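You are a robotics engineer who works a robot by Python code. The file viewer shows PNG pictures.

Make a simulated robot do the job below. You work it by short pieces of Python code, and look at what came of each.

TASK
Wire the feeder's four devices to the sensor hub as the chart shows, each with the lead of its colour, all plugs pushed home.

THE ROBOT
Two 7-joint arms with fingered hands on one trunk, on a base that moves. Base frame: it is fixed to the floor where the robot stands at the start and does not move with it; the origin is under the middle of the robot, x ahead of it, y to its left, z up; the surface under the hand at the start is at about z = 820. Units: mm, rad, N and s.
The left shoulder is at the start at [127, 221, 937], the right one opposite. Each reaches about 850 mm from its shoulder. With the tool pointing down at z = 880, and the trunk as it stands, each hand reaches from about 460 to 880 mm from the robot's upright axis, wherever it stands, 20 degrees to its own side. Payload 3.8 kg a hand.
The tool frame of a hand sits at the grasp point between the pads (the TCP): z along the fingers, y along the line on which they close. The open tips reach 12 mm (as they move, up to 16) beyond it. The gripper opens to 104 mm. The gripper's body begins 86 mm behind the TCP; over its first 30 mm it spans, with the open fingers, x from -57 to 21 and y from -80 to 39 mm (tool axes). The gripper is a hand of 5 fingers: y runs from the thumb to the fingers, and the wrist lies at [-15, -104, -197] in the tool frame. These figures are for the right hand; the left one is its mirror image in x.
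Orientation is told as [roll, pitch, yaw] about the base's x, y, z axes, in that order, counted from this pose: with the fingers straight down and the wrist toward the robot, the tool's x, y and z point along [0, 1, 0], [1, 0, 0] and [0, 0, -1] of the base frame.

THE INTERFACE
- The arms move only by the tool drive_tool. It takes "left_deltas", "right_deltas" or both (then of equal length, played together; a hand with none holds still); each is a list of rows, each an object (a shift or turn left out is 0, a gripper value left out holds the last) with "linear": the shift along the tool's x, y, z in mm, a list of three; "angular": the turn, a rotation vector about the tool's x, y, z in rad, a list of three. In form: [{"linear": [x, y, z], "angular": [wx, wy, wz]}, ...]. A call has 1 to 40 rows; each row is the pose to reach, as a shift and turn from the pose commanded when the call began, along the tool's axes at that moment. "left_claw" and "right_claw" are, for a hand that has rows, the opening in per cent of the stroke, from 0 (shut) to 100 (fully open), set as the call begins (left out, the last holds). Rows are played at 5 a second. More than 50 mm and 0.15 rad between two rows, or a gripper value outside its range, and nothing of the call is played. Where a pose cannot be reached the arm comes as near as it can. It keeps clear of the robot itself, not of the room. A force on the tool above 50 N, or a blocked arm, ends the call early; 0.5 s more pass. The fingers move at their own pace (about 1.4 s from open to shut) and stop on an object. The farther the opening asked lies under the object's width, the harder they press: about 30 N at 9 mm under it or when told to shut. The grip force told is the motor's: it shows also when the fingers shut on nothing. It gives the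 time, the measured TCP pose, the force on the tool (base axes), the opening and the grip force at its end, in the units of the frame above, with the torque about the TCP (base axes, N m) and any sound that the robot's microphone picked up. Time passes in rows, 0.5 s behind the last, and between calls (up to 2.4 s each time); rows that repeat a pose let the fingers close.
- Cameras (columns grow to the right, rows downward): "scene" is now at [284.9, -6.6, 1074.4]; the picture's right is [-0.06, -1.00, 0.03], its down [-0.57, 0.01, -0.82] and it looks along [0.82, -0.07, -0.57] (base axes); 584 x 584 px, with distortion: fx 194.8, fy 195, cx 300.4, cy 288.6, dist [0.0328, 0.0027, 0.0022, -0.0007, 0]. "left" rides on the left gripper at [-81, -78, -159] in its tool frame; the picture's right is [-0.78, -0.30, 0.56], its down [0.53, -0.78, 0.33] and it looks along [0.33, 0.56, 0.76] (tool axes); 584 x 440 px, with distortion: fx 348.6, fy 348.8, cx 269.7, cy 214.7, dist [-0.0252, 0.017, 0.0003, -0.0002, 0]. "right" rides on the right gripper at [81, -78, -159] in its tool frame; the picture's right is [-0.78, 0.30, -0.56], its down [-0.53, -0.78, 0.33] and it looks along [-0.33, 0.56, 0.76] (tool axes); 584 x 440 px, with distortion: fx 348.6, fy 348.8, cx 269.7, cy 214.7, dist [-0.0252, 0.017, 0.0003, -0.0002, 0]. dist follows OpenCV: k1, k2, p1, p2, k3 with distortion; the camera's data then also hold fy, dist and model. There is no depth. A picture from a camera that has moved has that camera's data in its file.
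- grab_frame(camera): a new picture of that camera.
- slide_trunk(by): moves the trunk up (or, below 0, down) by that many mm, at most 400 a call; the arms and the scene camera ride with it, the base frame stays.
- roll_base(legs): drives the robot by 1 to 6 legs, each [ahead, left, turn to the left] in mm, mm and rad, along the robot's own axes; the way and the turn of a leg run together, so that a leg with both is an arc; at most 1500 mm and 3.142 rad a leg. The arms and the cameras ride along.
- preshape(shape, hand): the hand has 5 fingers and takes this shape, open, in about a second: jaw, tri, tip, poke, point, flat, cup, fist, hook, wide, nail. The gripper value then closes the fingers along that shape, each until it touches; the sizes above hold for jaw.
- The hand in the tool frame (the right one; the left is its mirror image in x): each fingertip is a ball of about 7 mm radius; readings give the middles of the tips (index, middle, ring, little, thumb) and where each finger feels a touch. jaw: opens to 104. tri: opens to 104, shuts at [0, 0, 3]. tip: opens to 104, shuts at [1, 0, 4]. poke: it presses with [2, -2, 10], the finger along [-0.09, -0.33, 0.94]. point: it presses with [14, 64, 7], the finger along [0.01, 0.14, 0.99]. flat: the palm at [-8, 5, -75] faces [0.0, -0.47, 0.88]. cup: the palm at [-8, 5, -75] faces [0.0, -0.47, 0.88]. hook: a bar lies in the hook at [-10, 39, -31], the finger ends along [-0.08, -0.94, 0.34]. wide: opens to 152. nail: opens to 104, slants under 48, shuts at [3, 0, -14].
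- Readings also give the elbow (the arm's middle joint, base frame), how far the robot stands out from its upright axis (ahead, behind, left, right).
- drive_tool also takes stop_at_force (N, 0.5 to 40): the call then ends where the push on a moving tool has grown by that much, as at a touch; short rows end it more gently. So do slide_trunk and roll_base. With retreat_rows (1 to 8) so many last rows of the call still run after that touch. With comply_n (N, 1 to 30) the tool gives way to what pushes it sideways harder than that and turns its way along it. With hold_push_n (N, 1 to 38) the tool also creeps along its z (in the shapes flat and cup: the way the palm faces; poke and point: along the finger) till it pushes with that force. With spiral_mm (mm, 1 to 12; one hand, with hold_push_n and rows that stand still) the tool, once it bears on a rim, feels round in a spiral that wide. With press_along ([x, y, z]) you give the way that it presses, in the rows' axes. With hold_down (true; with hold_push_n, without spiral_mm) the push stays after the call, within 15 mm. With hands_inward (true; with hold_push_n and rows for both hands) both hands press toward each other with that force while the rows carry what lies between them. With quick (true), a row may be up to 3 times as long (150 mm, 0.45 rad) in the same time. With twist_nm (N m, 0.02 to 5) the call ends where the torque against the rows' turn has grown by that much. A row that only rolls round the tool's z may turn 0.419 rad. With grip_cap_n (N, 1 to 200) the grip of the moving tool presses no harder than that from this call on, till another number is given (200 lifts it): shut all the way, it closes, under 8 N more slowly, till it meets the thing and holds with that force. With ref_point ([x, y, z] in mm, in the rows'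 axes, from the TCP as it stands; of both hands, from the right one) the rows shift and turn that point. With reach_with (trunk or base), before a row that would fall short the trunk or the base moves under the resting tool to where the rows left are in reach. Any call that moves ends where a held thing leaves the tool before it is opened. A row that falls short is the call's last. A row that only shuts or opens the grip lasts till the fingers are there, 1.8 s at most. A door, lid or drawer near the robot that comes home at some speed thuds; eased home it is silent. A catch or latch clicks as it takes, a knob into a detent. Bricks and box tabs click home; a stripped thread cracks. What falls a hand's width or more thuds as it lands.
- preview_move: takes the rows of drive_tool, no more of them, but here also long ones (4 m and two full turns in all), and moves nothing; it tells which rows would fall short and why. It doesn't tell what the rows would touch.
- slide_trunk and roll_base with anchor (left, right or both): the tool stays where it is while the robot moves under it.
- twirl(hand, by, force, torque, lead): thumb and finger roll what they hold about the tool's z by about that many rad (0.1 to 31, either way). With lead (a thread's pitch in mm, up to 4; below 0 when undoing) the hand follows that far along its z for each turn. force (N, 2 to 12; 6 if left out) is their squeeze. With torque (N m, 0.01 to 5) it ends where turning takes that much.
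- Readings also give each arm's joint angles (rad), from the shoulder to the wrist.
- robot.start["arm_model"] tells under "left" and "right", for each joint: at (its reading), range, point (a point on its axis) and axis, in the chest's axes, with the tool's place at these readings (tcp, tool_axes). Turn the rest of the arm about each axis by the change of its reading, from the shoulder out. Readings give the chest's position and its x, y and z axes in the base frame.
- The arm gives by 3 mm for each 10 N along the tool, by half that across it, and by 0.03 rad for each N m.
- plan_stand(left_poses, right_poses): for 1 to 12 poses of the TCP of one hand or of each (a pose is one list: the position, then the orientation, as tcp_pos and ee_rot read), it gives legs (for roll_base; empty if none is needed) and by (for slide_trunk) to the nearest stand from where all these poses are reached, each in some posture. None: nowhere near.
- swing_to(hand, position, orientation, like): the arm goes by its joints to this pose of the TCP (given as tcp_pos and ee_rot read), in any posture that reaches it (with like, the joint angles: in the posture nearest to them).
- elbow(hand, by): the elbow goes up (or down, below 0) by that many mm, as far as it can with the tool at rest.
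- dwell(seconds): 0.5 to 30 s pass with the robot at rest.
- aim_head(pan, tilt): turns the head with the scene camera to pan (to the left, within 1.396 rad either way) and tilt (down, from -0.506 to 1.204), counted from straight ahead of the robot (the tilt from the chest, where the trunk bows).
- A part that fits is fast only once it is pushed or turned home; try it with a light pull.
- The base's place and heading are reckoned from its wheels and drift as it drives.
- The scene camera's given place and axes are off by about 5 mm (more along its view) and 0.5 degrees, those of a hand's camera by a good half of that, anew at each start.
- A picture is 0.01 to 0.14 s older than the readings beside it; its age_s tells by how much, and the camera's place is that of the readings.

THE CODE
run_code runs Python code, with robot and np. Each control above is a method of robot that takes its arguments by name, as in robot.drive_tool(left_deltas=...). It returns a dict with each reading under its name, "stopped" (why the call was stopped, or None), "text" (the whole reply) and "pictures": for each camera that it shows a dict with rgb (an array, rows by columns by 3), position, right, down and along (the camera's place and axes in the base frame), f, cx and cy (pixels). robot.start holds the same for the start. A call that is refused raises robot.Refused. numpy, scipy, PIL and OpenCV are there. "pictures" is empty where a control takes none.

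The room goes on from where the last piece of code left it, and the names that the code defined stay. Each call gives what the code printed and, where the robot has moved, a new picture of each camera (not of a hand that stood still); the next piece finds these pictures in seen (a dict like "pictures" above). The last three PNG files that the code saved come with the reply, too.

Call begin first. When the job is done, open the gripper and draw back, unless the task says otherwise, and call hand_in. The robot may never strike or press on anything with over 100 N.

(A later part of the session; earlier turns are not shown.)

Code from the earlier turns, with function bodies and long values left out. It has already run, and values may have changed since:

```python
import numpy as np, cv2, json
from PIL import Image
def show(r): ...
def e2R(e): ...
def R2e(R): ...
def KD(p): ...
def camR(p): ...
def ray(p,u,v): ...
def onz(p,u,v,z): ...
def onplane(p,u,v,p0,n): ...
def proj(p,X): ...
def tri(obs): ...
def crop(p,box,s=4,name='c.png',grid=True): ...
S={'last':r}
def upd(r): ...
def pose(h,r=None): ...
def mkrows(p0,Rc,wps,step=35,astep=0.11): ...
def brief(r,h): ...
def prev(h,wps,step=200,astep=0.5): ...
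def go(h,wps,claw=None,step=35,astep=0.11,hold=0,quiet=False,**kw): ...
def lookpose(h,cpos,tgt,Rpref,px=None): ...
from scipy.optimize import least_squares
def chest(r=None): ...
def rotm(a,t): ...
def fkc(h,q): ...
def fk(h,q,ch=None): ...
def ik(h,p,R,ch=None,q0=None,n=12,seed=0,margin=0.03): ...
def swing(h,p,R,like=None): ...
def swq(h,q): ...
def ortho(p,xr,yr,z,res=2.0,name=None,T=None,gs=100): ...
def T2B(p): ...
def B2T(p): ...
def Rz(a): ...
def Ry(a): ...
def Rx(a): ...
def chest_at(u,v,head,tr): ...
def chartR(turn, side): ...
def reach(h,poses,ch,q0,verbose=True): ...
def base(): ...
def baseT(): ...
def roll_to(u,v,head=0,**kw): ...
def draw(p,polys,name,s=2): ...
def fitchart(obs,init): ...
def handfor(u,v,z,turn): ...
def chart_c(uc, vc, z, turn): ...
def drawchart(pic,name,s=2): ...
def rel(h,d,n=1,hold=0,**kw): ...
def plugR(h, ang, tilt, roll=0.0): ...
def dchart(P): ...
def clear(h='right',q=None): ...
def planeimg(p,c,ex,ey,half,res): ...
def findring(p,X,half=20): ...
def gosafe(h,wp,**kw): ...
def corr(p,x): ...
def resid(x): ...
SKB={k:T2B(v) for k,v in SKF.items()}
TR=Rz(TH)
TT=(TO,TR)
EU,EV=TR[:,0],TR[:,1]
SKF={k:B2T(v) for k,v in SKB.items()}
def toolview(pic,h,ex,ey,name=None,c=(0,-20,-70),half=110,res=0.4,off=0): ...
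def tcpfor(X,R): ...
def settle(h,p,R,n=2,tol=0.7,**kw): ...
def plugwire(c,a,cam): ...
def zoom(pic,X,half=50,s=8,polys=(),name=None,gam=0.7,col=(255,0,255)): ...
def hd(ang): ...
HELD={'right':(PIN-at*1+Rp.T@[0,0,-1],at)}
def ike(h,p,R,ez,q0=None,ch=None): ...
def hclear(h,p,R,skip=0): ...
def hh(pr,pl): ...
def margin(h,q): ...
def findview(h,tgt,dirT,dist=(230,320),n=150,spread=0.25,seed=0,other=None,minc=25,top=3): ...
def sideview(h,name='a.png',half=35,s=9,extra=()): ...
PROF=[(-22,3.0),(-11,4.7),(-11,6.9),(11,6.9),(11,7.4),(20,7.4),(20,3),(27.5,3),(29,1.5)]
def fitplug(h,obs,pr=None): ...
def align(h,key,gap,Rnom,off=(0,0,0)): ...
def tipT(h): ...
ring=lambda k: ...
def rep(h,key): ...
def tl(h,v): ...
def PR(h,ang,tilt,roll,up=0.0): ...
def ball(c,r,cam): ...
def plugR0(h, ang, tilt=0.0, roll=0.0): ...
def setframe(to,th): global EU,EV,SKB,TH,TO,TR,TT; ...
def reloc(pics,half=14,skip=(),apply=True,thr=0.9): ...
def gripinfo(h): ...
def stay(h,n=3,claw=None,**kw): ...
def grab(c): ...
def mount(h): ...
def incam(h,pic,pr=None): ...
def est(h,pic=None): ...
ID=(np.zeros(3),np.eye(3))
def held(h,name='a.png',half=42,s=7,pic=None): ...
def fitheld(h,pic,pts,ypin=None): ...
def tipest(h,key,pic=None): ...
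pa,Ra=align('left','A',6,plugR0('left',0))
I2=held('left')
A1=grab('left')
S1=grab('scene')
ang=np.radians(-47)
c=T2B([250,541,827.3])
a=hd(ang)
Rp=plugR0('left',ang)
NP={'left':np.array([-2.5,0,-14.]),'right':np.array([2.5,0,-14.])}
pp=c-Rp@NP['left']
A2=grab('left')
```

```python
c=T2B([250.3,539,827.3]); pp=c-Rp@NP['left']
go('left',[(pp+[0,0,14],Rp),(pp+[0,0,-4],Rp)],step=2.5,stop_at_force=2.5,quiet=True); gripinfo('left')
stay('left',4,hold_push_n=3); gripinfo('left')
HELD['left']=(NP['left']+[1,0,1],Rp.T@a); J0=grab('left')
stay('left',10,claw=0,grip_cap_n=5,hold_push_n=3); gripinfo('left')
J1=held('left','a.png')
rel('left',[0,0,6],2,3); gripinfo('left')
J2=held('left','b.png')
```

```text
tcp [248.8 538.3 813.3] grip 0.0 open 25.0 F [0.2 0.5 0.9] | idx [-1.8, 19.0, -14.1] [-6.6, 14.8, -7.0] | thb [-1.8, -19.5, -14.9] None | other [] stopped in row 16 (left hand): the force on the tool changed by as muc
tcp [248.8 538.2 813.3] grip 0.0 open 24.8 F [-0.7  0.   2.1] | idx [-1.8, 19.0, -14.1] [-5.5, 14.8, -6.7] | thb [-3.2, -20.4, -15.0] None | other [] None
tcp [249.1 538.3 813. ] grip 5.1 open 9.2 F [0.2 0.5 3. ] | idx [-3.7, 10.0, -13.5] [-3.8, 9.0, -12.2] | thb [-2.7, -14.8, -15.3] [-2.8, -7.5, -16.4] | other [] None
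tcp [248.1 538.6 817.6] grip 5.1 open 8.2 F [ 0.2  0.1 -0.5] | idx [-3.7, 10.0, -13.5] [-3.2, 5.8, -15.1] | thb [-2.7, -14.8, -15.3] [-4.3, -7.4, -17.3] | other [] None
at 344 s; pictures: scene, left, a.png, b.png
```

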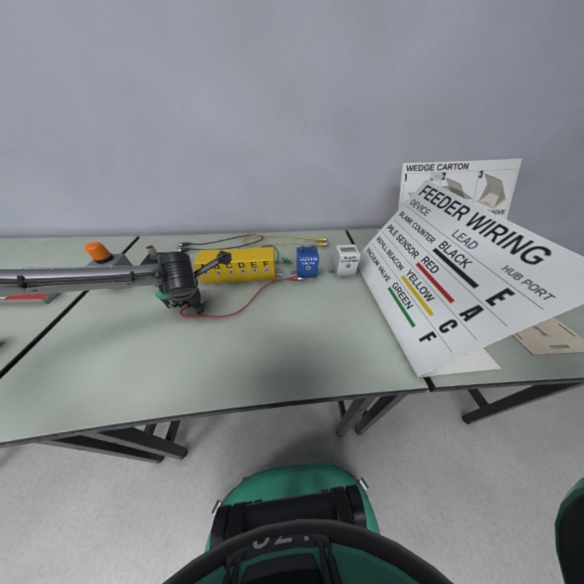

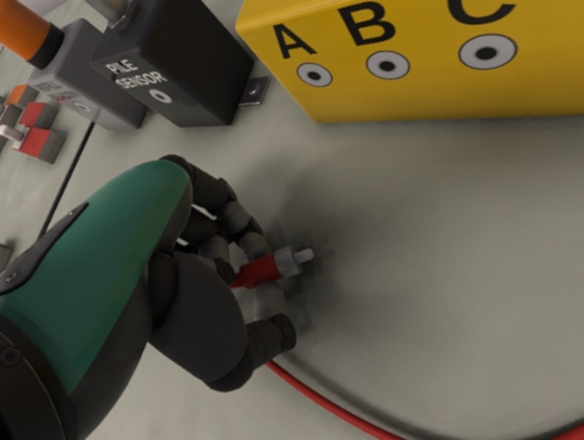

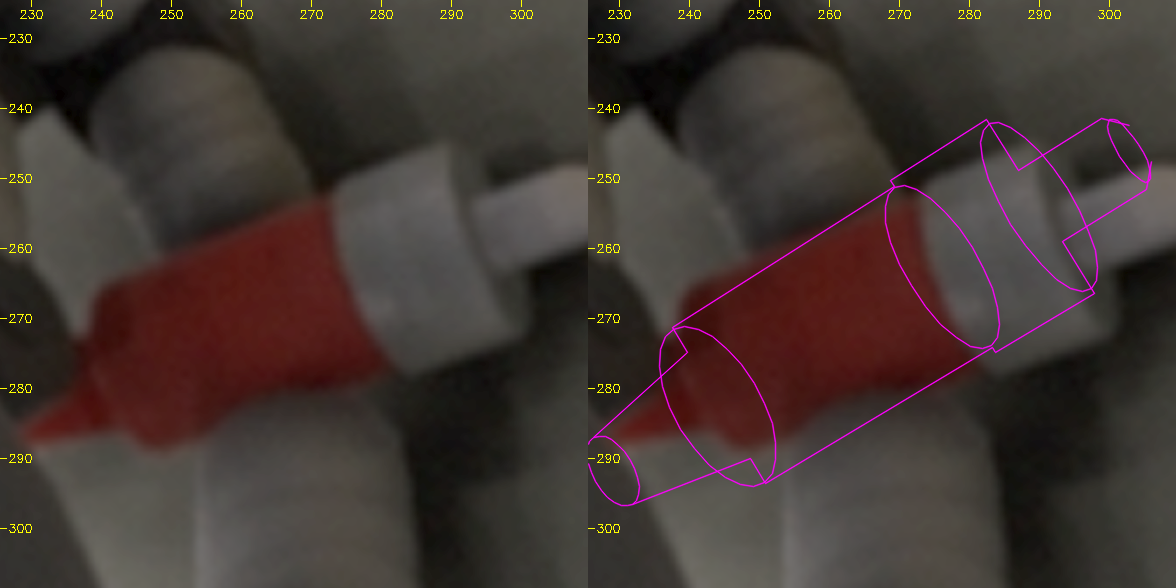

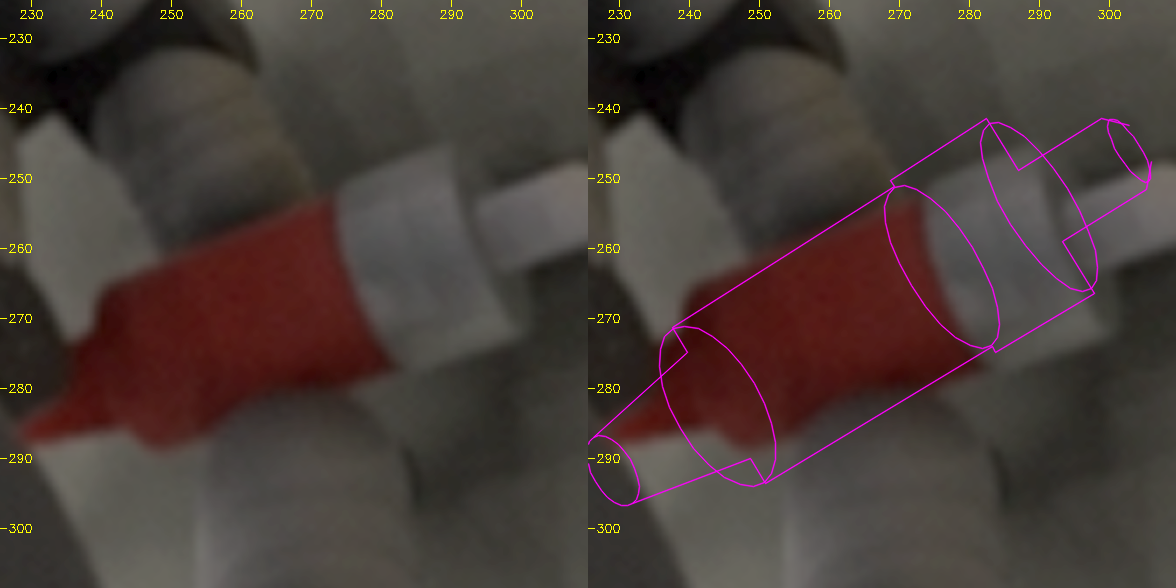

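```python
ims=[]
for f in (9,13,18,24):
    stay('left',8,claw=0,grip_cap_n=f); gripinfo('left')
    pic=grab('left'); ims.append(zoom(incam('left',pic),HELD['left'][0]+HELD['left'][1]*6,45,5))
    T=S['last'].get('left_touch')
    if not T or not T[4] or S['last']['left_opening']<4: break
Image.fromarray(np.vstack([np.hstack((ims+ims+ims+ims)[:2]),np.hstack((ims+ims+ims+ims)[2:4])])).save('a.png')
```

```text
tcp [248.1 538.5 817.6] grip 8.9 open 6.8 F [ 0.1  0.2 -0.2] | idx [-2.7, 9.2, -12.8] [-2.8, 4.8, -15.3] | thb [-2.3, -12.8, -14.7] [-3.8, -7.2, -15.7] | other [] None
tcp [248.1 538.5 817.6] grip 12.9 open 6.8 F [-0.1 -0.3 -0.2] | idx [-4.2, 9.4, -14.0] [-3.0, 5.2, -15.2] | thb [-2.3, -12.8, -14.7] [-2.4, -7.4, -17.0] | other [] None
tcp [248.1 538.5 817.6] grip 17.5 open 6.3 F [-0.   0.2 -0.3] | idx [-4.2, 9.4, -14.0] [-2.5, 5.0, -16.2] | thb [-2.2, -11.8, -15.6] [-3.2, -8.0, -17.8] | other [] None
tcp [248.1 538.5 817.6] grip 23.8 open 0.0 F [ 0.1  0.1 -0.1] | idx [-5.0, 2.0, -15.3] None | thb [-3.2, -6.7, -16.2] None | other [] stopped in row 6 (left hand): the held thing left the tool; the comman
at 351 s; pictures: scene, left, a.png
```

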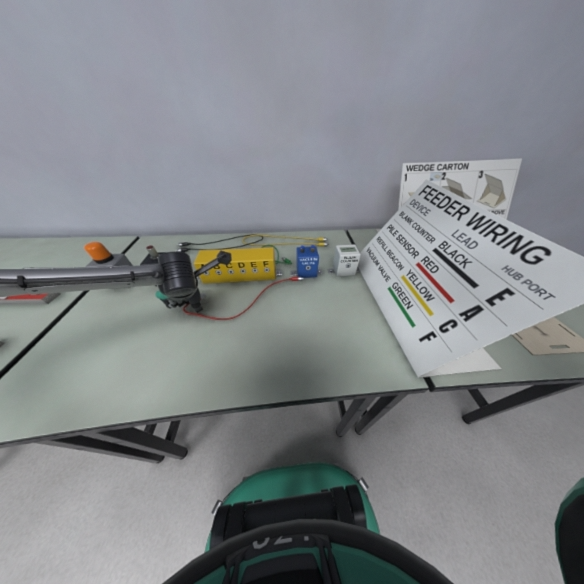

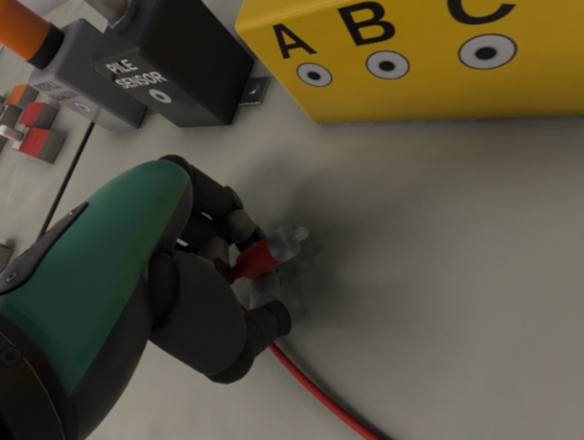

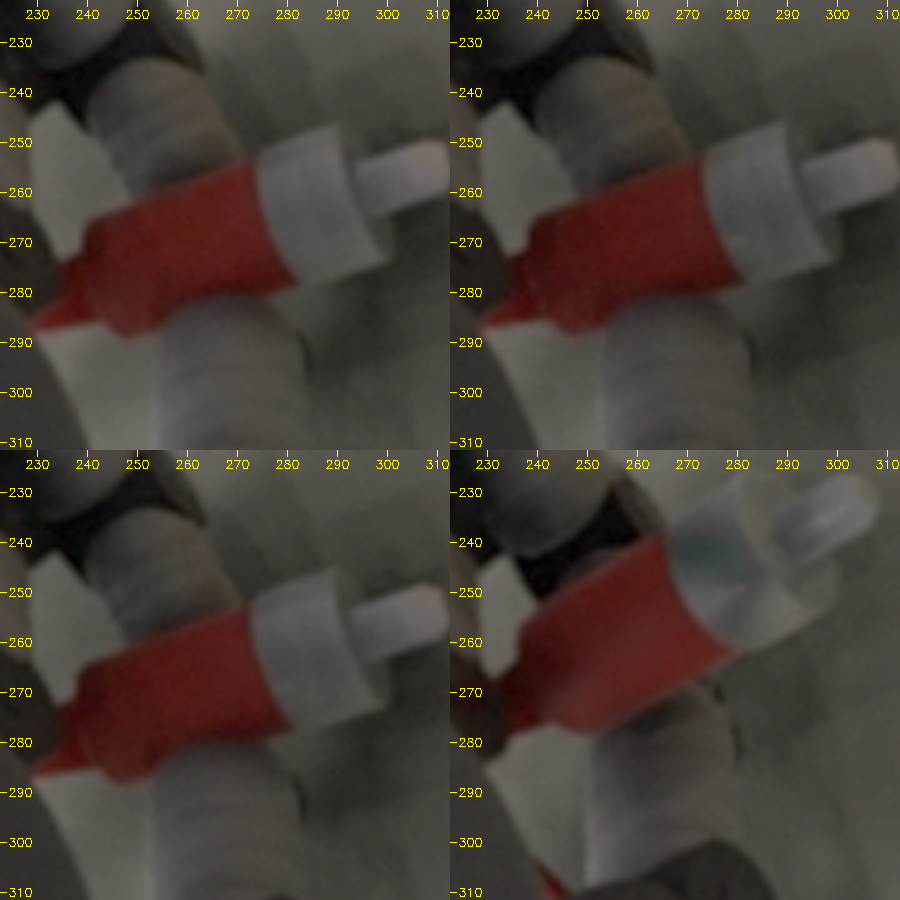

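```python
rel('left',[0,0,-6],3,0,stop_at_force=2); gripinfo('left')
stay('left',3,claw=10); stay('left',5,claw=24); gripinfo('left')
J1=held('left','a.png',half=50,s=6)
```

```text
tcp [248.2 538.9 812.9] grip 24.2 open 0.0 F [-0.1  0.3  0.5] | idx [-4.5, 3.1, -15.2] None | thb [-3.4, -5.8, -16.2] None | other [[7.5, 2.3, -32.1]] None
tcp [249.6 539.4 814.3] grip 0.0 open 26.5 F [-0.2  0.1  2.6] | idx [-2.0, 20.9, -12.5] [-6.3, 16.8, -6.7] | thb [-1.8, -21.6, -14.7] None | other [] None
at 355 s; pictures: scene, left, a.png
```

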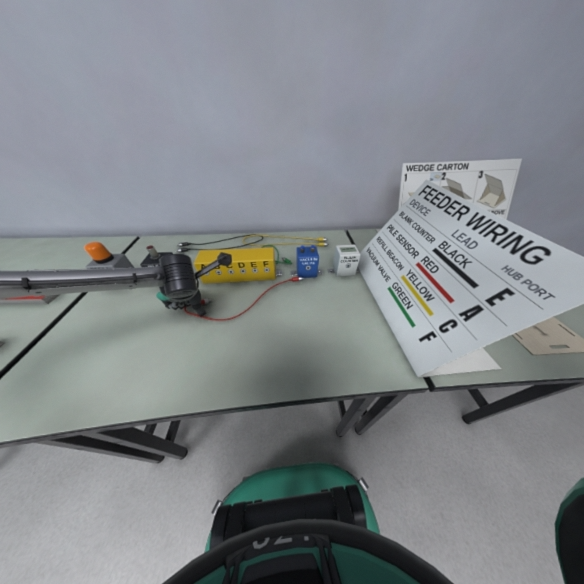

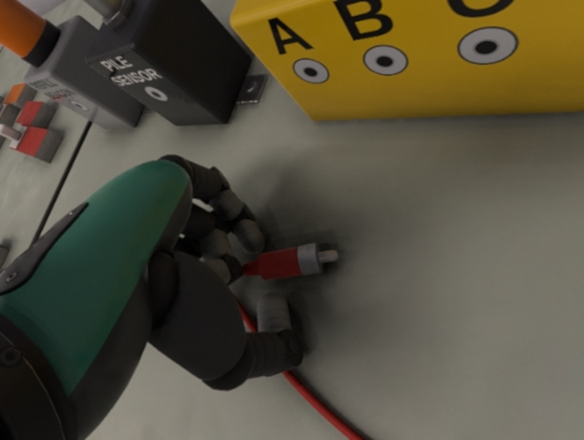

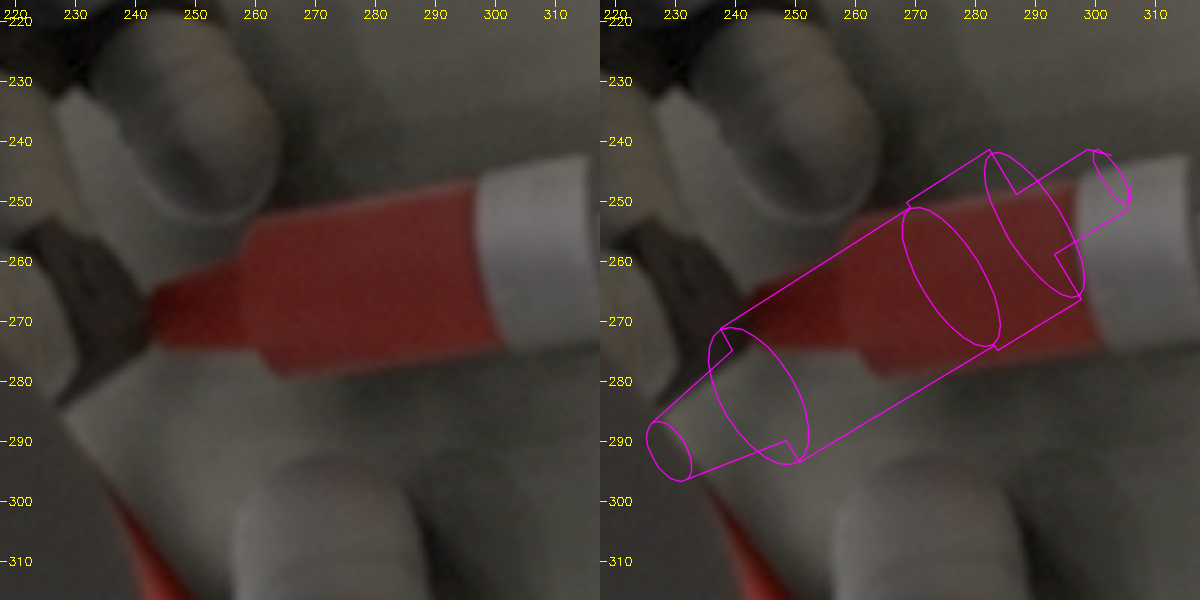

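```python
ZT=820.0
def tablepose(x):
    a=TR@np.array([np.cos(x[2])*np.cos(x[3]),np.sin(x[2])*np.cos(x[3]),-np.sin(x[3])])
    z=ZT-min(s*a[2]-r*np.cos(x[3]) for s,r in PROF)
    return T2B([x[0],x[1],z]),a
def fittable(obs,name='a.png',psd=0.25,half=45,s=7):
    pic,s0,u0,v0=obs[0]; pic1,s1,u1,v1=obs[-1]
    A=B2T(onz(pic,u0,v0,827));B=B2T(onz(pic1,u1,v1,827)); d=(A-B)/(s0-s1); m=A-d*s0
    def f(x):
        c,a=tablepose(x); return np.r_[np.concatenate([(proj(p,c+a*s)-[u,v])/0.5 for p,s,u,v in obs]),x[3]/psd]
    r=least_squares(f,[m[0],m[1],np.arctan2(d[1],d[0]),0.1],x_scale=[1,1,.03,.03]); c,a=tablepose(r.x)
    print('plug',B2T(c),'heading',round(np.degrees(r.x[2]),1),'nose down',round(np.degrees(r.x[3]),1),'res',(r.fun[:-1]*.5).round(1).tolist())
    pics=[];[pics.append(o[0]) for o in obs if not any(o[0] is q for q in pics)]
    Image.fromarray(np.hstack([zoom(p,c+a*5,half,s,plugwire(c,a,p['position'])) for p in pics])).save(name)
    return c,a,r.x[2],r.x[3]
c,a,ang,pit=fittable([(J1,29,338,256),(J1,20,316.5,258.3),(J1,11,299,260.8),(J1,-11,262,266)],half=55)
```

```text
plug [257.2 524.7 829.4] heading -68.1 nose down 6.0 res [-2.0, 0.0, 1.3, 0.1, 1.5, -0.1, -0.7, -0.0]
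at 355 s; pictures: a.png
```

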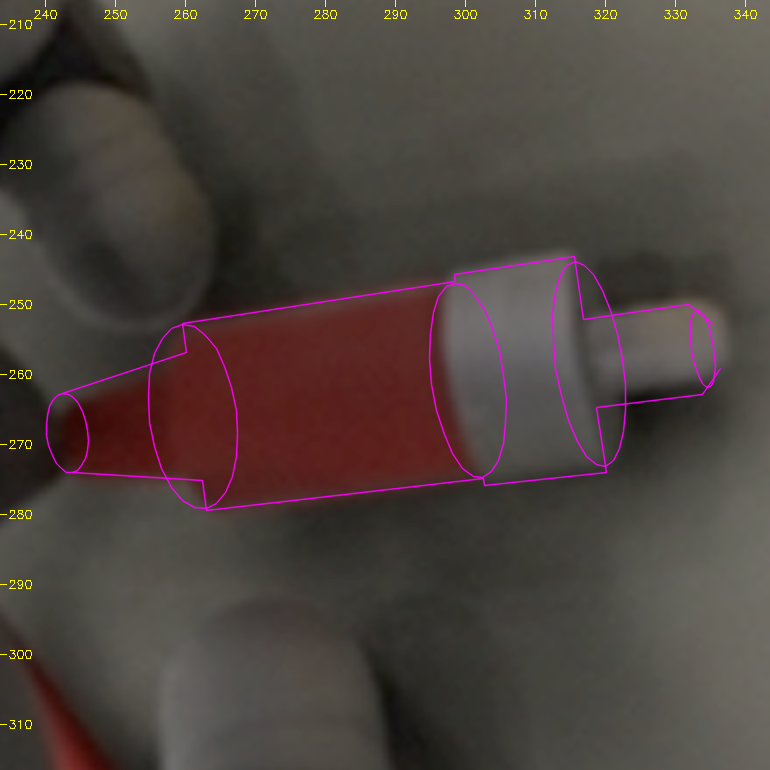

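```python
PROF=[(-22,3.0),(-11,4.7),(-11,6.9),(11,6.9),(11,7.4),(20,7.4),(20,3),(28,3),(29.5,1.5)]
def touchavg(h,n=5):
    T=[];F=[]
    for i in range(n):
        r=upd(robot.dwell(seconds=0.5)); t=r.get(h+'_touch')
        if t and t[0] and t[4]: T.append([t[0],t[4]])
    if T: T=np.mean(T,0); print('touch idx',T[0],'thb',T[1],'mean z',T[:,2].mean().round(2),'tips',r[h+'_fingertips'][0],r[h+'_fingertips'][4],'grip',r[h+'_gripper_force'],'open',r[h+'_opening']); return T
    print('no touch')
rel('left',[0,0,18],3,0)
Rp=plugR0('left',ang); pp=c+a*1-Rp@NP['left']; pp[2]=813.2
go('left',[(pp+[0,0,18],Rp)],step=6,astep=0.06,quiet=True,hold=1); print(B2T(pose('left')[0])-B2T(pp))
go('left',[(pp+[0,0,-3],Rp)],step=2.5,stop_at_force=2.0,quiet=True); gripinfo('left'); print(B2T(pp))
stay('left',10,claw=0,grip_cap_n=5); gripinfo('left')
rel('left',[0,0,5],2,1); gripinfo('left'); T=touchavg('left')
HELD['left']=(NP['left']+[1,0,0],Rp.T@hd(ang)); J2=held('left','a.png',half=45)
```

```text
[-1.   1.6 18.8]
tcp [257.3 526.3 812.5] grip 0.1 open 26.1 F [-0.2  0.1  0.6] | idx [-2.0, 20.4, -14.2] None | thb [-1.9, -20.7, -15.0] None | other [] stopped in row 9 (left hand): the force on the tool changed by as much
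[256.7 526.1 813.2]
tcp [256.9 526.2 812.7] grip 5.1 open 9.2 F [ 0.  -0.   0.7] | idx [-3.9, 10.8, -13.6] [-3.1, 6.9, -13.3] | thb [-2.7, -13.8, -14.6] [-3.6, -8.2, -14.9] | other [] None
tcp [257.6 527.6 819.6] grip 5.1 open 9.0 F [ 0.9  0.  -0.7] | idx [-3.9, 11.2, -12.6] [-3.1, 6.2, -13.4] | thb [-2.7, -13.8, -14.6] [-4.0, -7.7, -13.9] | other [] None
touch idx [ -3.    6.1 -13.1] thb [ -4.1  -7.8 -14. ] mean z -13.55 tips [-3.9, 11.2, -12.6] [-2.7, -13.8, -14.6] grip 4.8 open 9.0
at 367 s; pictures: scene, left, a.png
```

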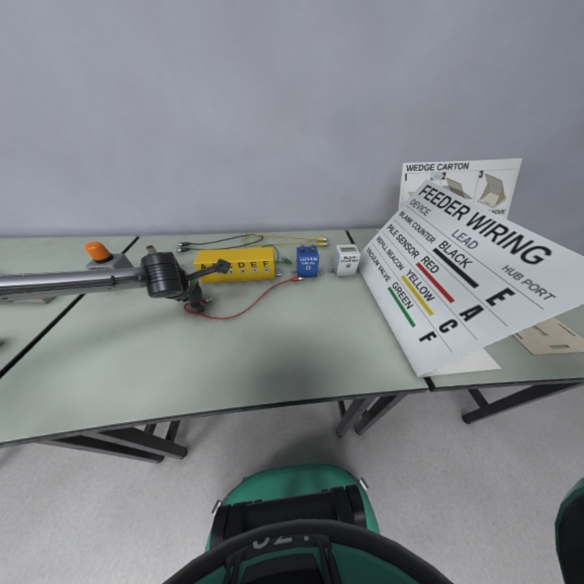

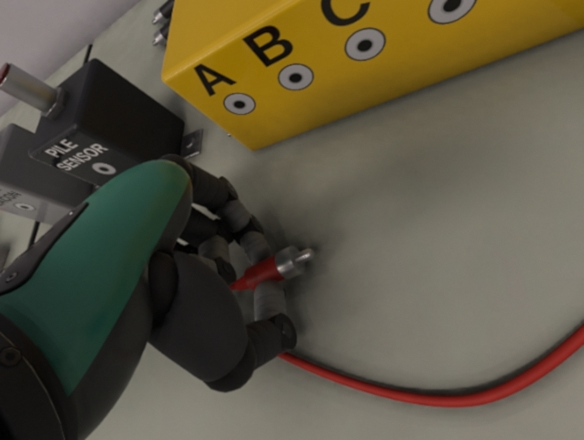

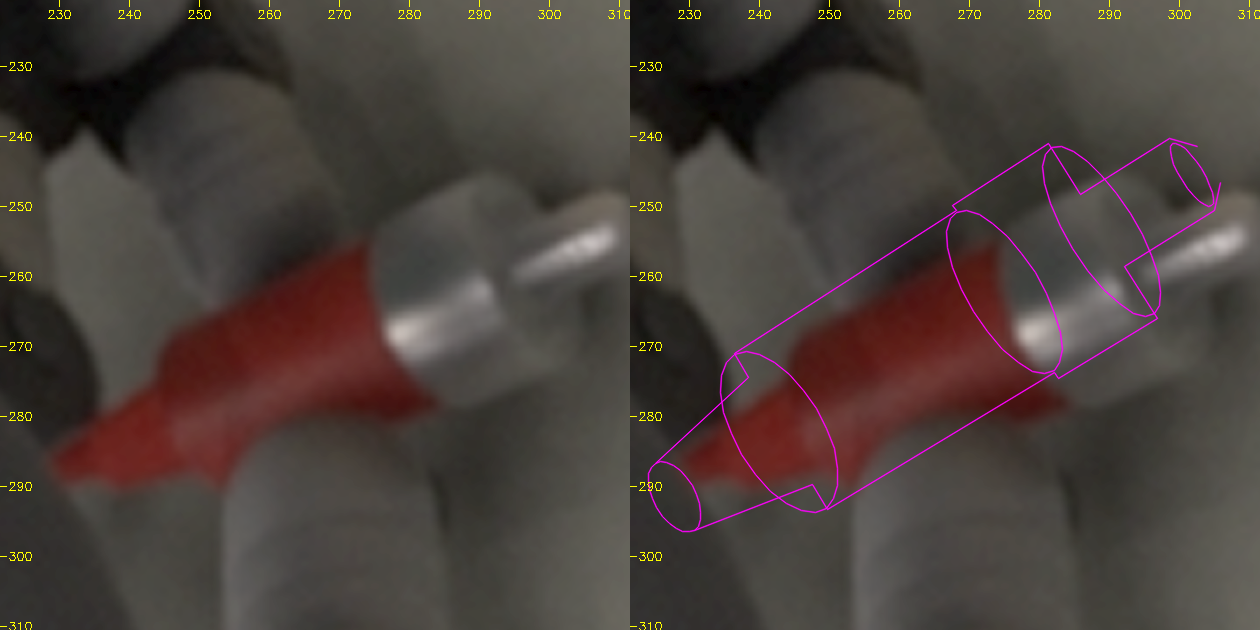

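```python
stay('left',6,claw=0,grip_cap_n=10); T=touchavg('left',3)
stay('left',6,claw=0,grip_cap_n=15); T=touchavg('left',4)
if T is not None and abs(T[:,2].mean()+14)<1.6:
    gosafe('left',[(T2B([257,527,850]),Rp),(T2B([280,520,856]),plugR0('left',0))],step=12,astep=0.06); gripinfo('left')
J2=held('left','a.png',half=48)
```

```text
touch idx [ -2.8   5.  -13.2] thb [ -2.7  -9.2 -13.9] mean z -13.57 tips [-2.9, 10.5, -13.2] [-2.7, -13.8, -14.6] grip 9.4 open 7.1
touch idx [ -3.7   5.  -12.7] thb [ -4.6  -7.9 -13.9] mean z -13.31 tips [-4.1, 8.4, -12.2] [-3.8, -12.5, -15.3] grip 15.4 open 6.2
left [279.1 519.4 855.7] F [-0.9, 0.4, 0.3] open 5.9 None [1.831, 0.513, -1.883, 1.414, 1.279, -1.813, 2.442] [  37.1  635.5 1132.3]
tcp [279.1 519.4 855.7] grip 14.9 open 5.9 F [-0.9  0.5  0.3] | idx [-3.3, 8.9, -12.9] [-2.6, 5.0, -11.9] | thb [-2.3, -13.4, -15.6] [-3.2, -7.8, -14.1] | other [] None
at 378 s; pictures: scene, left, a.png
```

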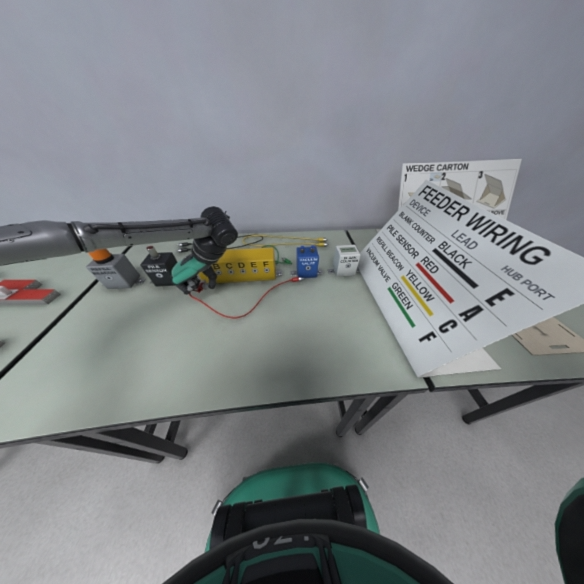

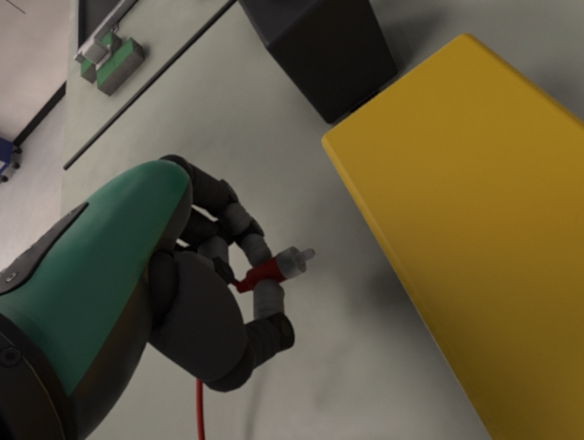

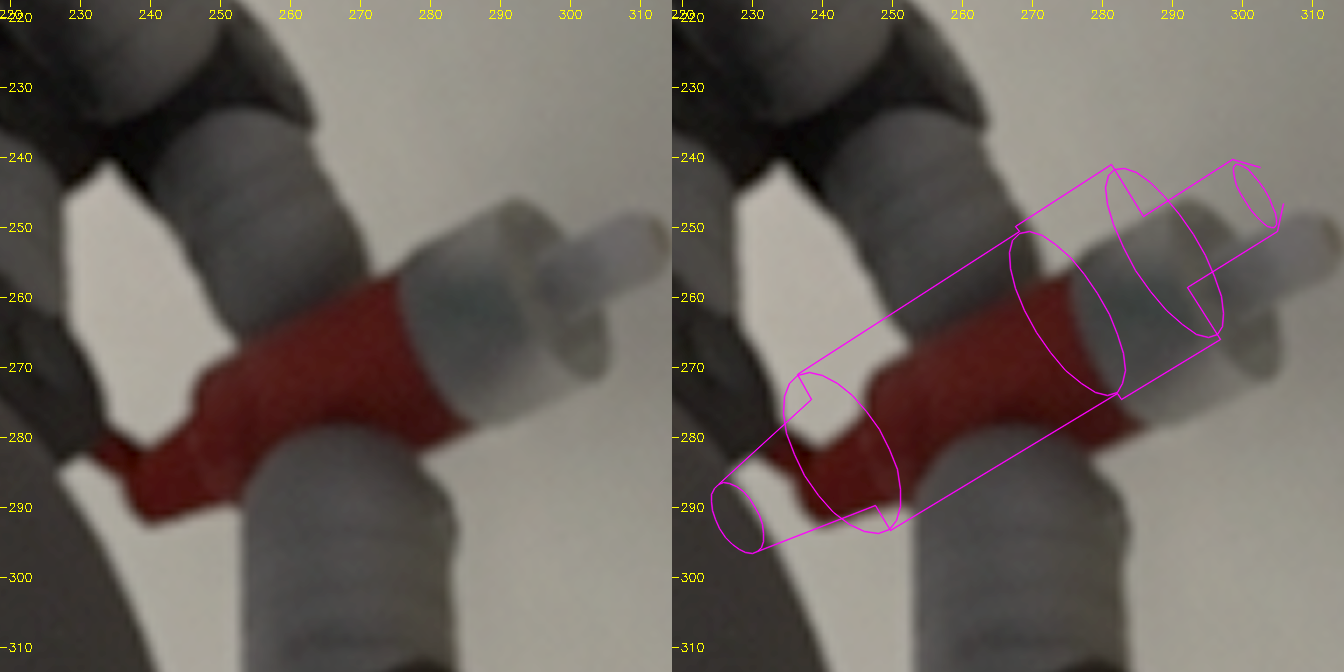

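```python
def fitheld(h,obs,pr=None,ypin=None,ysd=0.6,asd=0.06):
    # obs: (pic or None for own camera picture key, s, u, v); own pictures go through the fixed mount
    p,R=pr or ID; c0,a0=HELD[h]; e1=np.cross(a0,[0,1,0]); e1/=np.linalg.norm(e1); e2=np.cross(a0,e1)
    T=S['last'][h+'_touch']; ys=[t[1] for t in T[:2] if t]
    yc=(np.mean(ys)+T[4][1])/2 if ypin is None else ypin
    def un(x):
        a=a0+e1*x[3]+e2*x[4]; return c0+x[:3],a/np.linalg.norm(a)
    def f(x):
        c,a=un(x); return np.r_[np.concatenate([(proj(q,p+R@(c+a*s))-[u,v])/0.6 for q,s,u,v in obs]),x[0]/6,(c[1]-yc)/ysd,x[2]/3,x[3]/0.2,a[1]/asd]
    s=least_squares(f,np.zeros(5),x_scale=[1,1,1,.03,.03]); HELD[h]=un(s.x); c,a=HELD[h]
    print('held',c.round(2).tolist(),a.round(3).tolist(),'tip',(c+29*a).round(2).tolist(),'res',(s.fun[:-5]*.6).round(1).tolist())
q=incam('left',J2)
fitheld('left',[(q,29.5,313.5,252.3),(q,20,297,259),(q,11,282,267.3),(q,-11,253,282),(q,-22,238.5,287.5)],ypin=-1.5); held('left',pic=J2,half=48)
pa,Ra=align('left','A',8,plugR0('left',0))
vv=findview('right',SKB['A']-EU*15,[-0.35,-1,0.15],dist=(300,430),n=500,other=(pa,Ra),minc=25)
```

```text
held [-4.26, -1.79, -10.54] [-0.982, -0.15, -0.114] tip [-32.74, -6.14, -13.85] res [-1.0, -0.0, 0.2, 0.7, 1.4, -0.9, -0.5, -0.6, -0.2, 0.7]
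[220.3 346.1 971.3] [-1.26, -0.01, 1.69] [2.32, 0.4, -2.32, 2.25, -0.1, -0.91, 0.9] dir [-0.73, -0.65, 0.2] 392 (90, 82) [189. 133.]
[ 257.5  288.8 1018. ] [-0.9, -0.08, 1.51] [2.39, 0.68, -2.15, 2.15, 0.66, -0.58, 0.47] dir [-0.61, -0.66, 0.43] 427 (135, 68) [180.  73.]
[150.1 410.2 961.1] [-1.24, -0.07, 1.94] [2.3, 0.3, -2.31, 2.31, -0.3, -0.88, 1.06] dir [-0.81, -0.56, 0.16] 410 (79, 125) [144. 266.]
at 378 s; pictures: a.png
```

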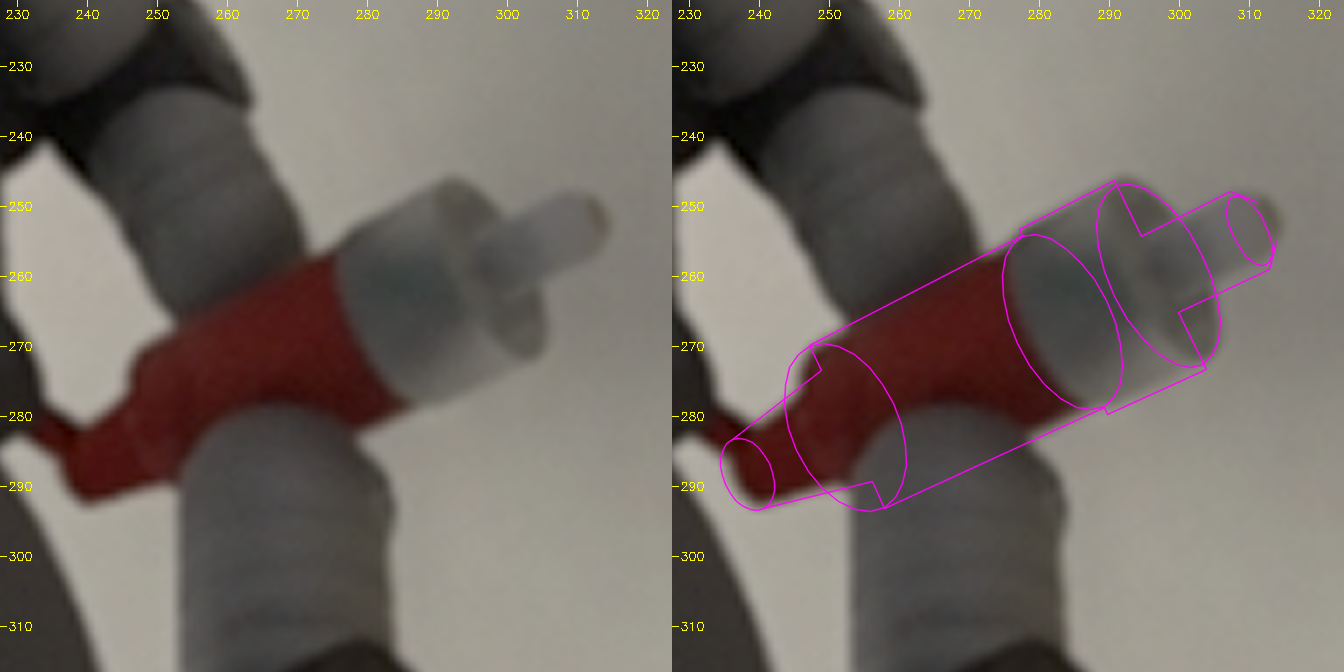

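```python
from scipy.ndimage import map_coordinates
from scipy.optimize import minimize
DIM=dict(tail=-21.5,rear=-10.5,bnd=10.5,front=19.5,tip=30.3,rb=7.0,rc=7.4,rp=3.0,rt0=3.0,rt1=4.7)
def setprof():
    global PROF; d=DIM
    PROF=[(d['tail'],d['rt0']),(d['rear'],d['rt1']),(d['rear'],d['rb']),(d['bnd'],d['rb']),(d['bnd'],d['rc']),(d['front'],d['rc']),(d['front'],d['rp']),(d['tip']-1.5,d['rp']),(d['tip'],1.5)]
setprof()
def plugedges(c,a,cam,d=None):
    d=d or DIM; v=cam-c; e2=v-a*(v@a); D=np.linalg.norm(e2); e2/=D; e1=np.cross(a,e2); out=[]
    def sil(s0,r0,s1,r1,n):
        for sg in (1,-1):
            t=np.linspace(0,1,n); s=s0+(s1-s0)*t; r=r0+(r1-r0)*t; k=r/D
            out.append(c+np.outer(s,a)+np.outer(r*np.sqrt(1-k*k)*sg,e1)+np.outer(r*k,e2))
    def arc(s,r,t0,t1,n):
        t=np.linspace(t0,t1,n); out.append(c+a*s+r*(np.outer(np.cos(t),e2)+np.outer(np.sin(t),e1)))
    sil(d['rear']+1.5,d['rb'],d['bnd']-1,d['rb'],10); sil(d['bnd']+1,d['rc'],d['front']-1,d['rc'],6); sil(d['tail']+1,d['rt0']+.15,d['rear']-4,d['rt1']-.6,4)
    fr=(cam-c-a*d['front'])@a>0
    sil(d['front']+(3 if fr else 5),d['rp'],d['tip']-2,d['rp'],5)
    arc(d['bnd'],d['rc'] if fr else d['rb']+.2,-1.3,1.3,14); arc(d['front'],d['rc'],-1.4,1.4,12)
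    if fr: arc(d['front'],d['rc'],1.7,2.5,5); arc(d['front'],d['rc'],-2.5,-1.7,5); arc(d['tip']-.7,d['rp']-.4,2.1,4.2,6); arc(d['rear']+.3,d['rb']-.2,0.8,1.4,3); arc(d['rear']+.3,d['rb']-.2,-1.4,-0.8,3)
    else: arc(d['tip']-.7,d['rp']-.4,-1.1,1.1,6); arc(d['rear']+.3,d['rb']-.2,1.7,2.3,3); arc(d['rear']+.3,d['rb']-.2,-2.3,-1.7,3)
    return out
def prep(pic):
    if 'gim' not in pic: pic['gim']=cv2.GaussianBlur((255*(pic['rgb']/255.)**0.7).astype('f4'),(0,0),0.5)
    return pic['gim']
def escore(pic,c,a,d=None,w=0.9):
    im=prep(pic); E=plugedges(c,a,pic['position'],d); uv=proj(pic,np.vstack(E)); N=[];i=0
    for e in E:
        t=np.gradient(uv[i:i+len(e)],axis=0); i+=len(e); N.append(np.c_[-t[:,1],t[:,0]]/(np.linalg.norm(t,axis=1)[:,None]+1e-9))
    N=np.vstack(N); A=uv+N*w; B=uv-N*w
    g=np.array([map_coordinates(im[:,:,k],A.T[::-1],order=1)-map_coordinates(im[:,:,k],B.T[::-1],order=1) for k in range(3)])
    return np.sum(np.sqrt(np.linalg.norm(g,axis=0)+3))
def drawedges(pic,c,a,half=48,s=7): return zoom(pic,c+a*6,half,s,plugedges(c,a,pic['position']))
def refheld(h,pic,yc,name='a.png',ysd=0.5):
    q=incam(h,pic); c0,a0=HELD[h]; e1=np.cross(a0,[0,1,0]); e1/=np.linalg.norm(e1); e2=np.cross(a0,e1); r=c0-q['position']; r/=np.linalg.norm(r)
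    f1=np.cross(r,a0); f1/=np.linalg.norm(f1); f2=np.cross(r,f1); g2=np.cross(a0,f1)
    def un(x):
        a=a0+f1*x[3]/25+g2*x[4]/12; return c0+f1*x[0]+f2*x[1]+r*x[2]*2,a/np.linalg.norm(a)
    def f(x,w):
        c,a=un(x); yp=(c+a*(NP[h][0]-c[0])/a[0])[1]
        return -escore(q,c,a,w=w)+3*((yp-yc)/ysd)**2
    x=np.zeros(5)
    for w in (1.8,0.9):
        x=minimize(f,x,args=(w,),method='Nelder-Mead',options=dict(initial_simplex=x+np.vstack([np.zeros(5),np.eye(5)*0.6]),xatol=.02,fatol=.05)).x
    HELD[h]=c,a=un(x); print('held',c.round(2).tolist(),a.round(3).tolist(),'tip',(c+30*a).round(2).tolist(),'score',round(-f(x,.9)))
    if name: Image.fromarray(np.hstack([zoom(q,c+a*6,48,6),drawedges(q,c,a,48,6)])).save(name)
refheld('left',J2,-1.5)
```

```text
held [-3.61, -0.69, -8.46] [-0.994, -0.106, -0.04] tip [-33.42, -3.86, -9.67] score 602
at 378 s; pictures: a.png
```

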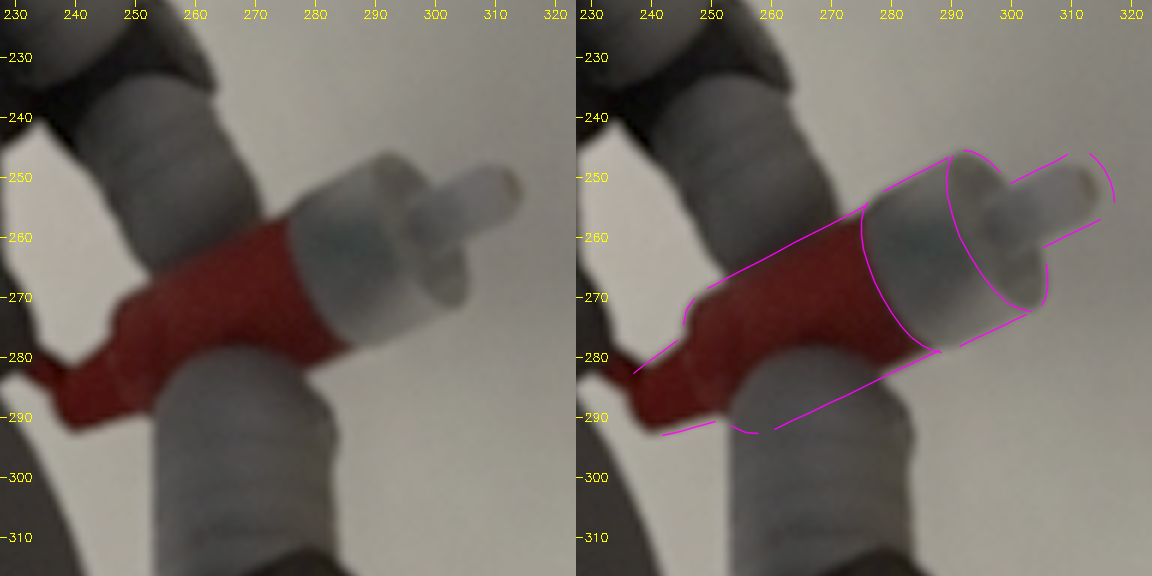

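```python
names=['tail','rear','bnd','front','tip','rb','rc','rp','rt0','rt1']
def fitdims(pics,x0):
    def un(x):
        d=dict(DIM); 
        for k,v in zip(['tail','front','tip','rb','rc','rp','rt0','rt1'],x[4:12]): d[k]=DIM[k]+v
        d['bnd']=DIM['bnd']+x[12]; d['rear']=-d['bnd']
        c,a=tablepose([x0[0]+x[0],x0[1]+x[1],x0[2]+x[2]/25,x0[3]+x[3]/15]); return c,a,d
    def f(x,w):
        c,a,d=un(x); return -sum(escore(p,c,a,d,w) for p in pics)
    x=np.zeros(13)
    for w in (1.5,0.8,0.8): x=minimize(f,x,args=(w,),method='Powell',bounds=[(-3,3)]*4+[(-1.5,1.5)]*3+[(-.6,.6)]*5+[(-1,1)],options=dict(xtol=.02,ftol=1e-4)).x
    c,a,d=un(x); print(B2T(c),(TR.T@a).round(3).tolist(),{k:round(float(v),2) for k,v in d.items()}); return c,a,d
c1,a1,d1=fitdims([J1],[257.2,524.7,np.radians(-68.1),np.radians(6)])
c2,a2,d2=fitdims([A2],[251.5,539,np.radians(-47),np.radians(15)])
Image.fromarray(np.hstack([zoom(J1,c1+a1*5,55,6,plugedges(c1,a1,J1['position'],d1)),zoom(A2,c2+a2*5,55,6,plugedges(c2,a2,A2['position'],d2))])).save('a.png')
```

```text
[257.8 524.  828.6] [0.385, -0.921, -0.063] {'tail': -22.99, 'rear': -11.44, 'bnd': 11.44, 'front': 18.36, 'tip': 30.35, 'rb': 7.08, 'rc': 7.34, 'rp': 2.68, 'rt0': 2.66, 'rt1': 4.56}
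[250.5 538.8 828.7] [0.691, -0.72, -0.069] {'tail': -20.55, 'rear': -10.75, 'bnd': 10.75, 'front': 20.08, 'tip': 29.86, 'rb': 6.7, 'rc': 7.12, 'rp': 2.45, 'rt0': 3.04, 'rt1': 4.41}
at 378 s; pictures: a.png
```

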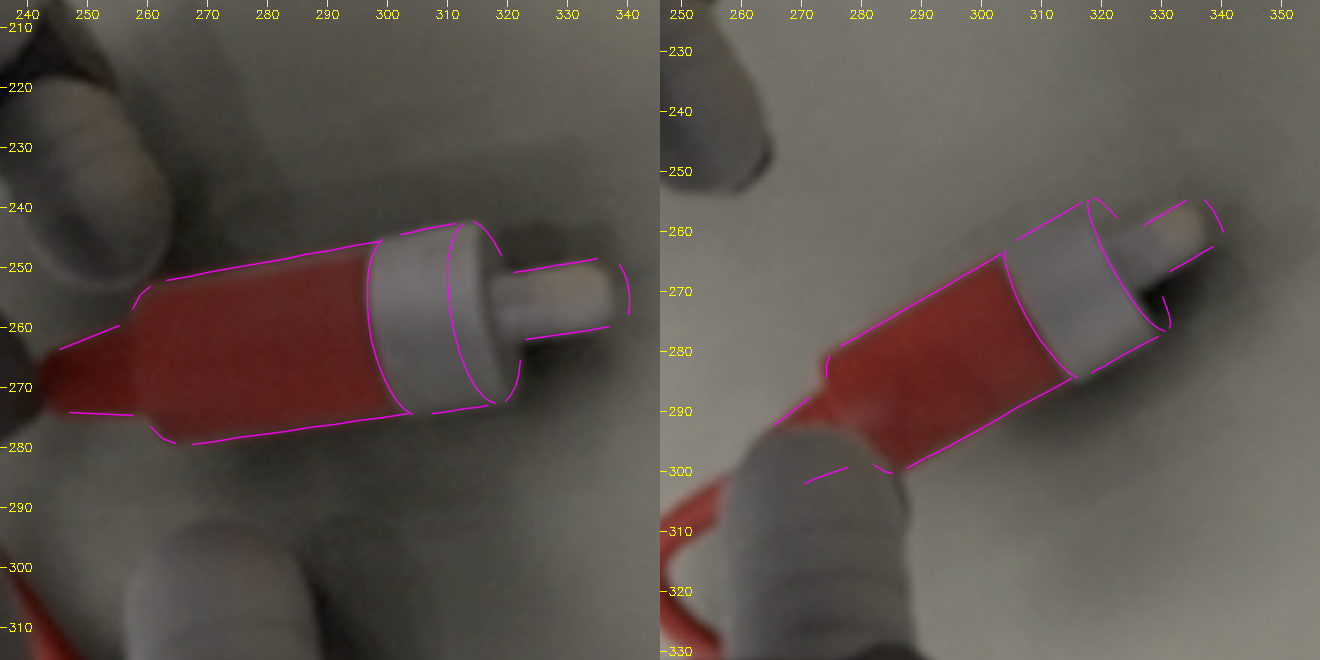

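```python
DIM.update(tail=-21.3,rear=-10.6,bnd=10.6,front=19.5,tip=29.0,rb=6.7,rc=7.05,rp=2.65,rt0=2.8,rt1=4.4); setprof()
refheld('left',J2,-1.5,name=None,ysd=0.3)
pa,Ra=align('left','A',6,plugR0('left',0)); print(B2T(pa),R2e(Ra).round(2).tolist(),hclear('left',pa+EU*15,Ra,2))
go('left',[(pa-EU*12,Ra)],step=8,astep=0.05,quiet=True); tipest('left','A')
go('left',[(pa,Ra)],step=4,quiet=True,hold=1,stop_at_force=3); gripinfo('left')
J3=grab('left'); refheld('left',J3,-1.5,ysd=0.3); e=tipest('left','A',J3)
```

```text
held [-4.69, -1.69, -10.49] [-0.991, -0.116, -0.06] tip [-34.43, -5.18, -12.3] score 659
[306.9 521.5 852.5] [0.06, -0.0, 1.78] {'hub': (6, 6), 'table': (31, 2), 'pile': (55, 3)}
tip-sock [-17.6  -0.7   0.5] axis [1.0, -0.003, 0.002] cam-tcp [-0.8 -0.6  1.3]
tcp [306.9 521.6 852.6] grip 14.9 open 5.9 F [0.3 0.6 0.6] | idx [-3.3, 8.9, -12.9] [-3.1, 5.5, -12.7] | thb [-2.3, -13.4, -15.6] [-3.8, -8.0, -13.9] | other [] None
held [-4.68, -1.71, -10.5] [-0.988, -0.126, -0.087] tip [-34.33, -5.48, -13.11] score 489
tip-sock [-6.5 -1.3  0.8] axis [1.0, -0.006, 0.028] cam-tcp [-1.  -2.3 -0.3]
at 380 s; pictures: scene, left, a.png
```

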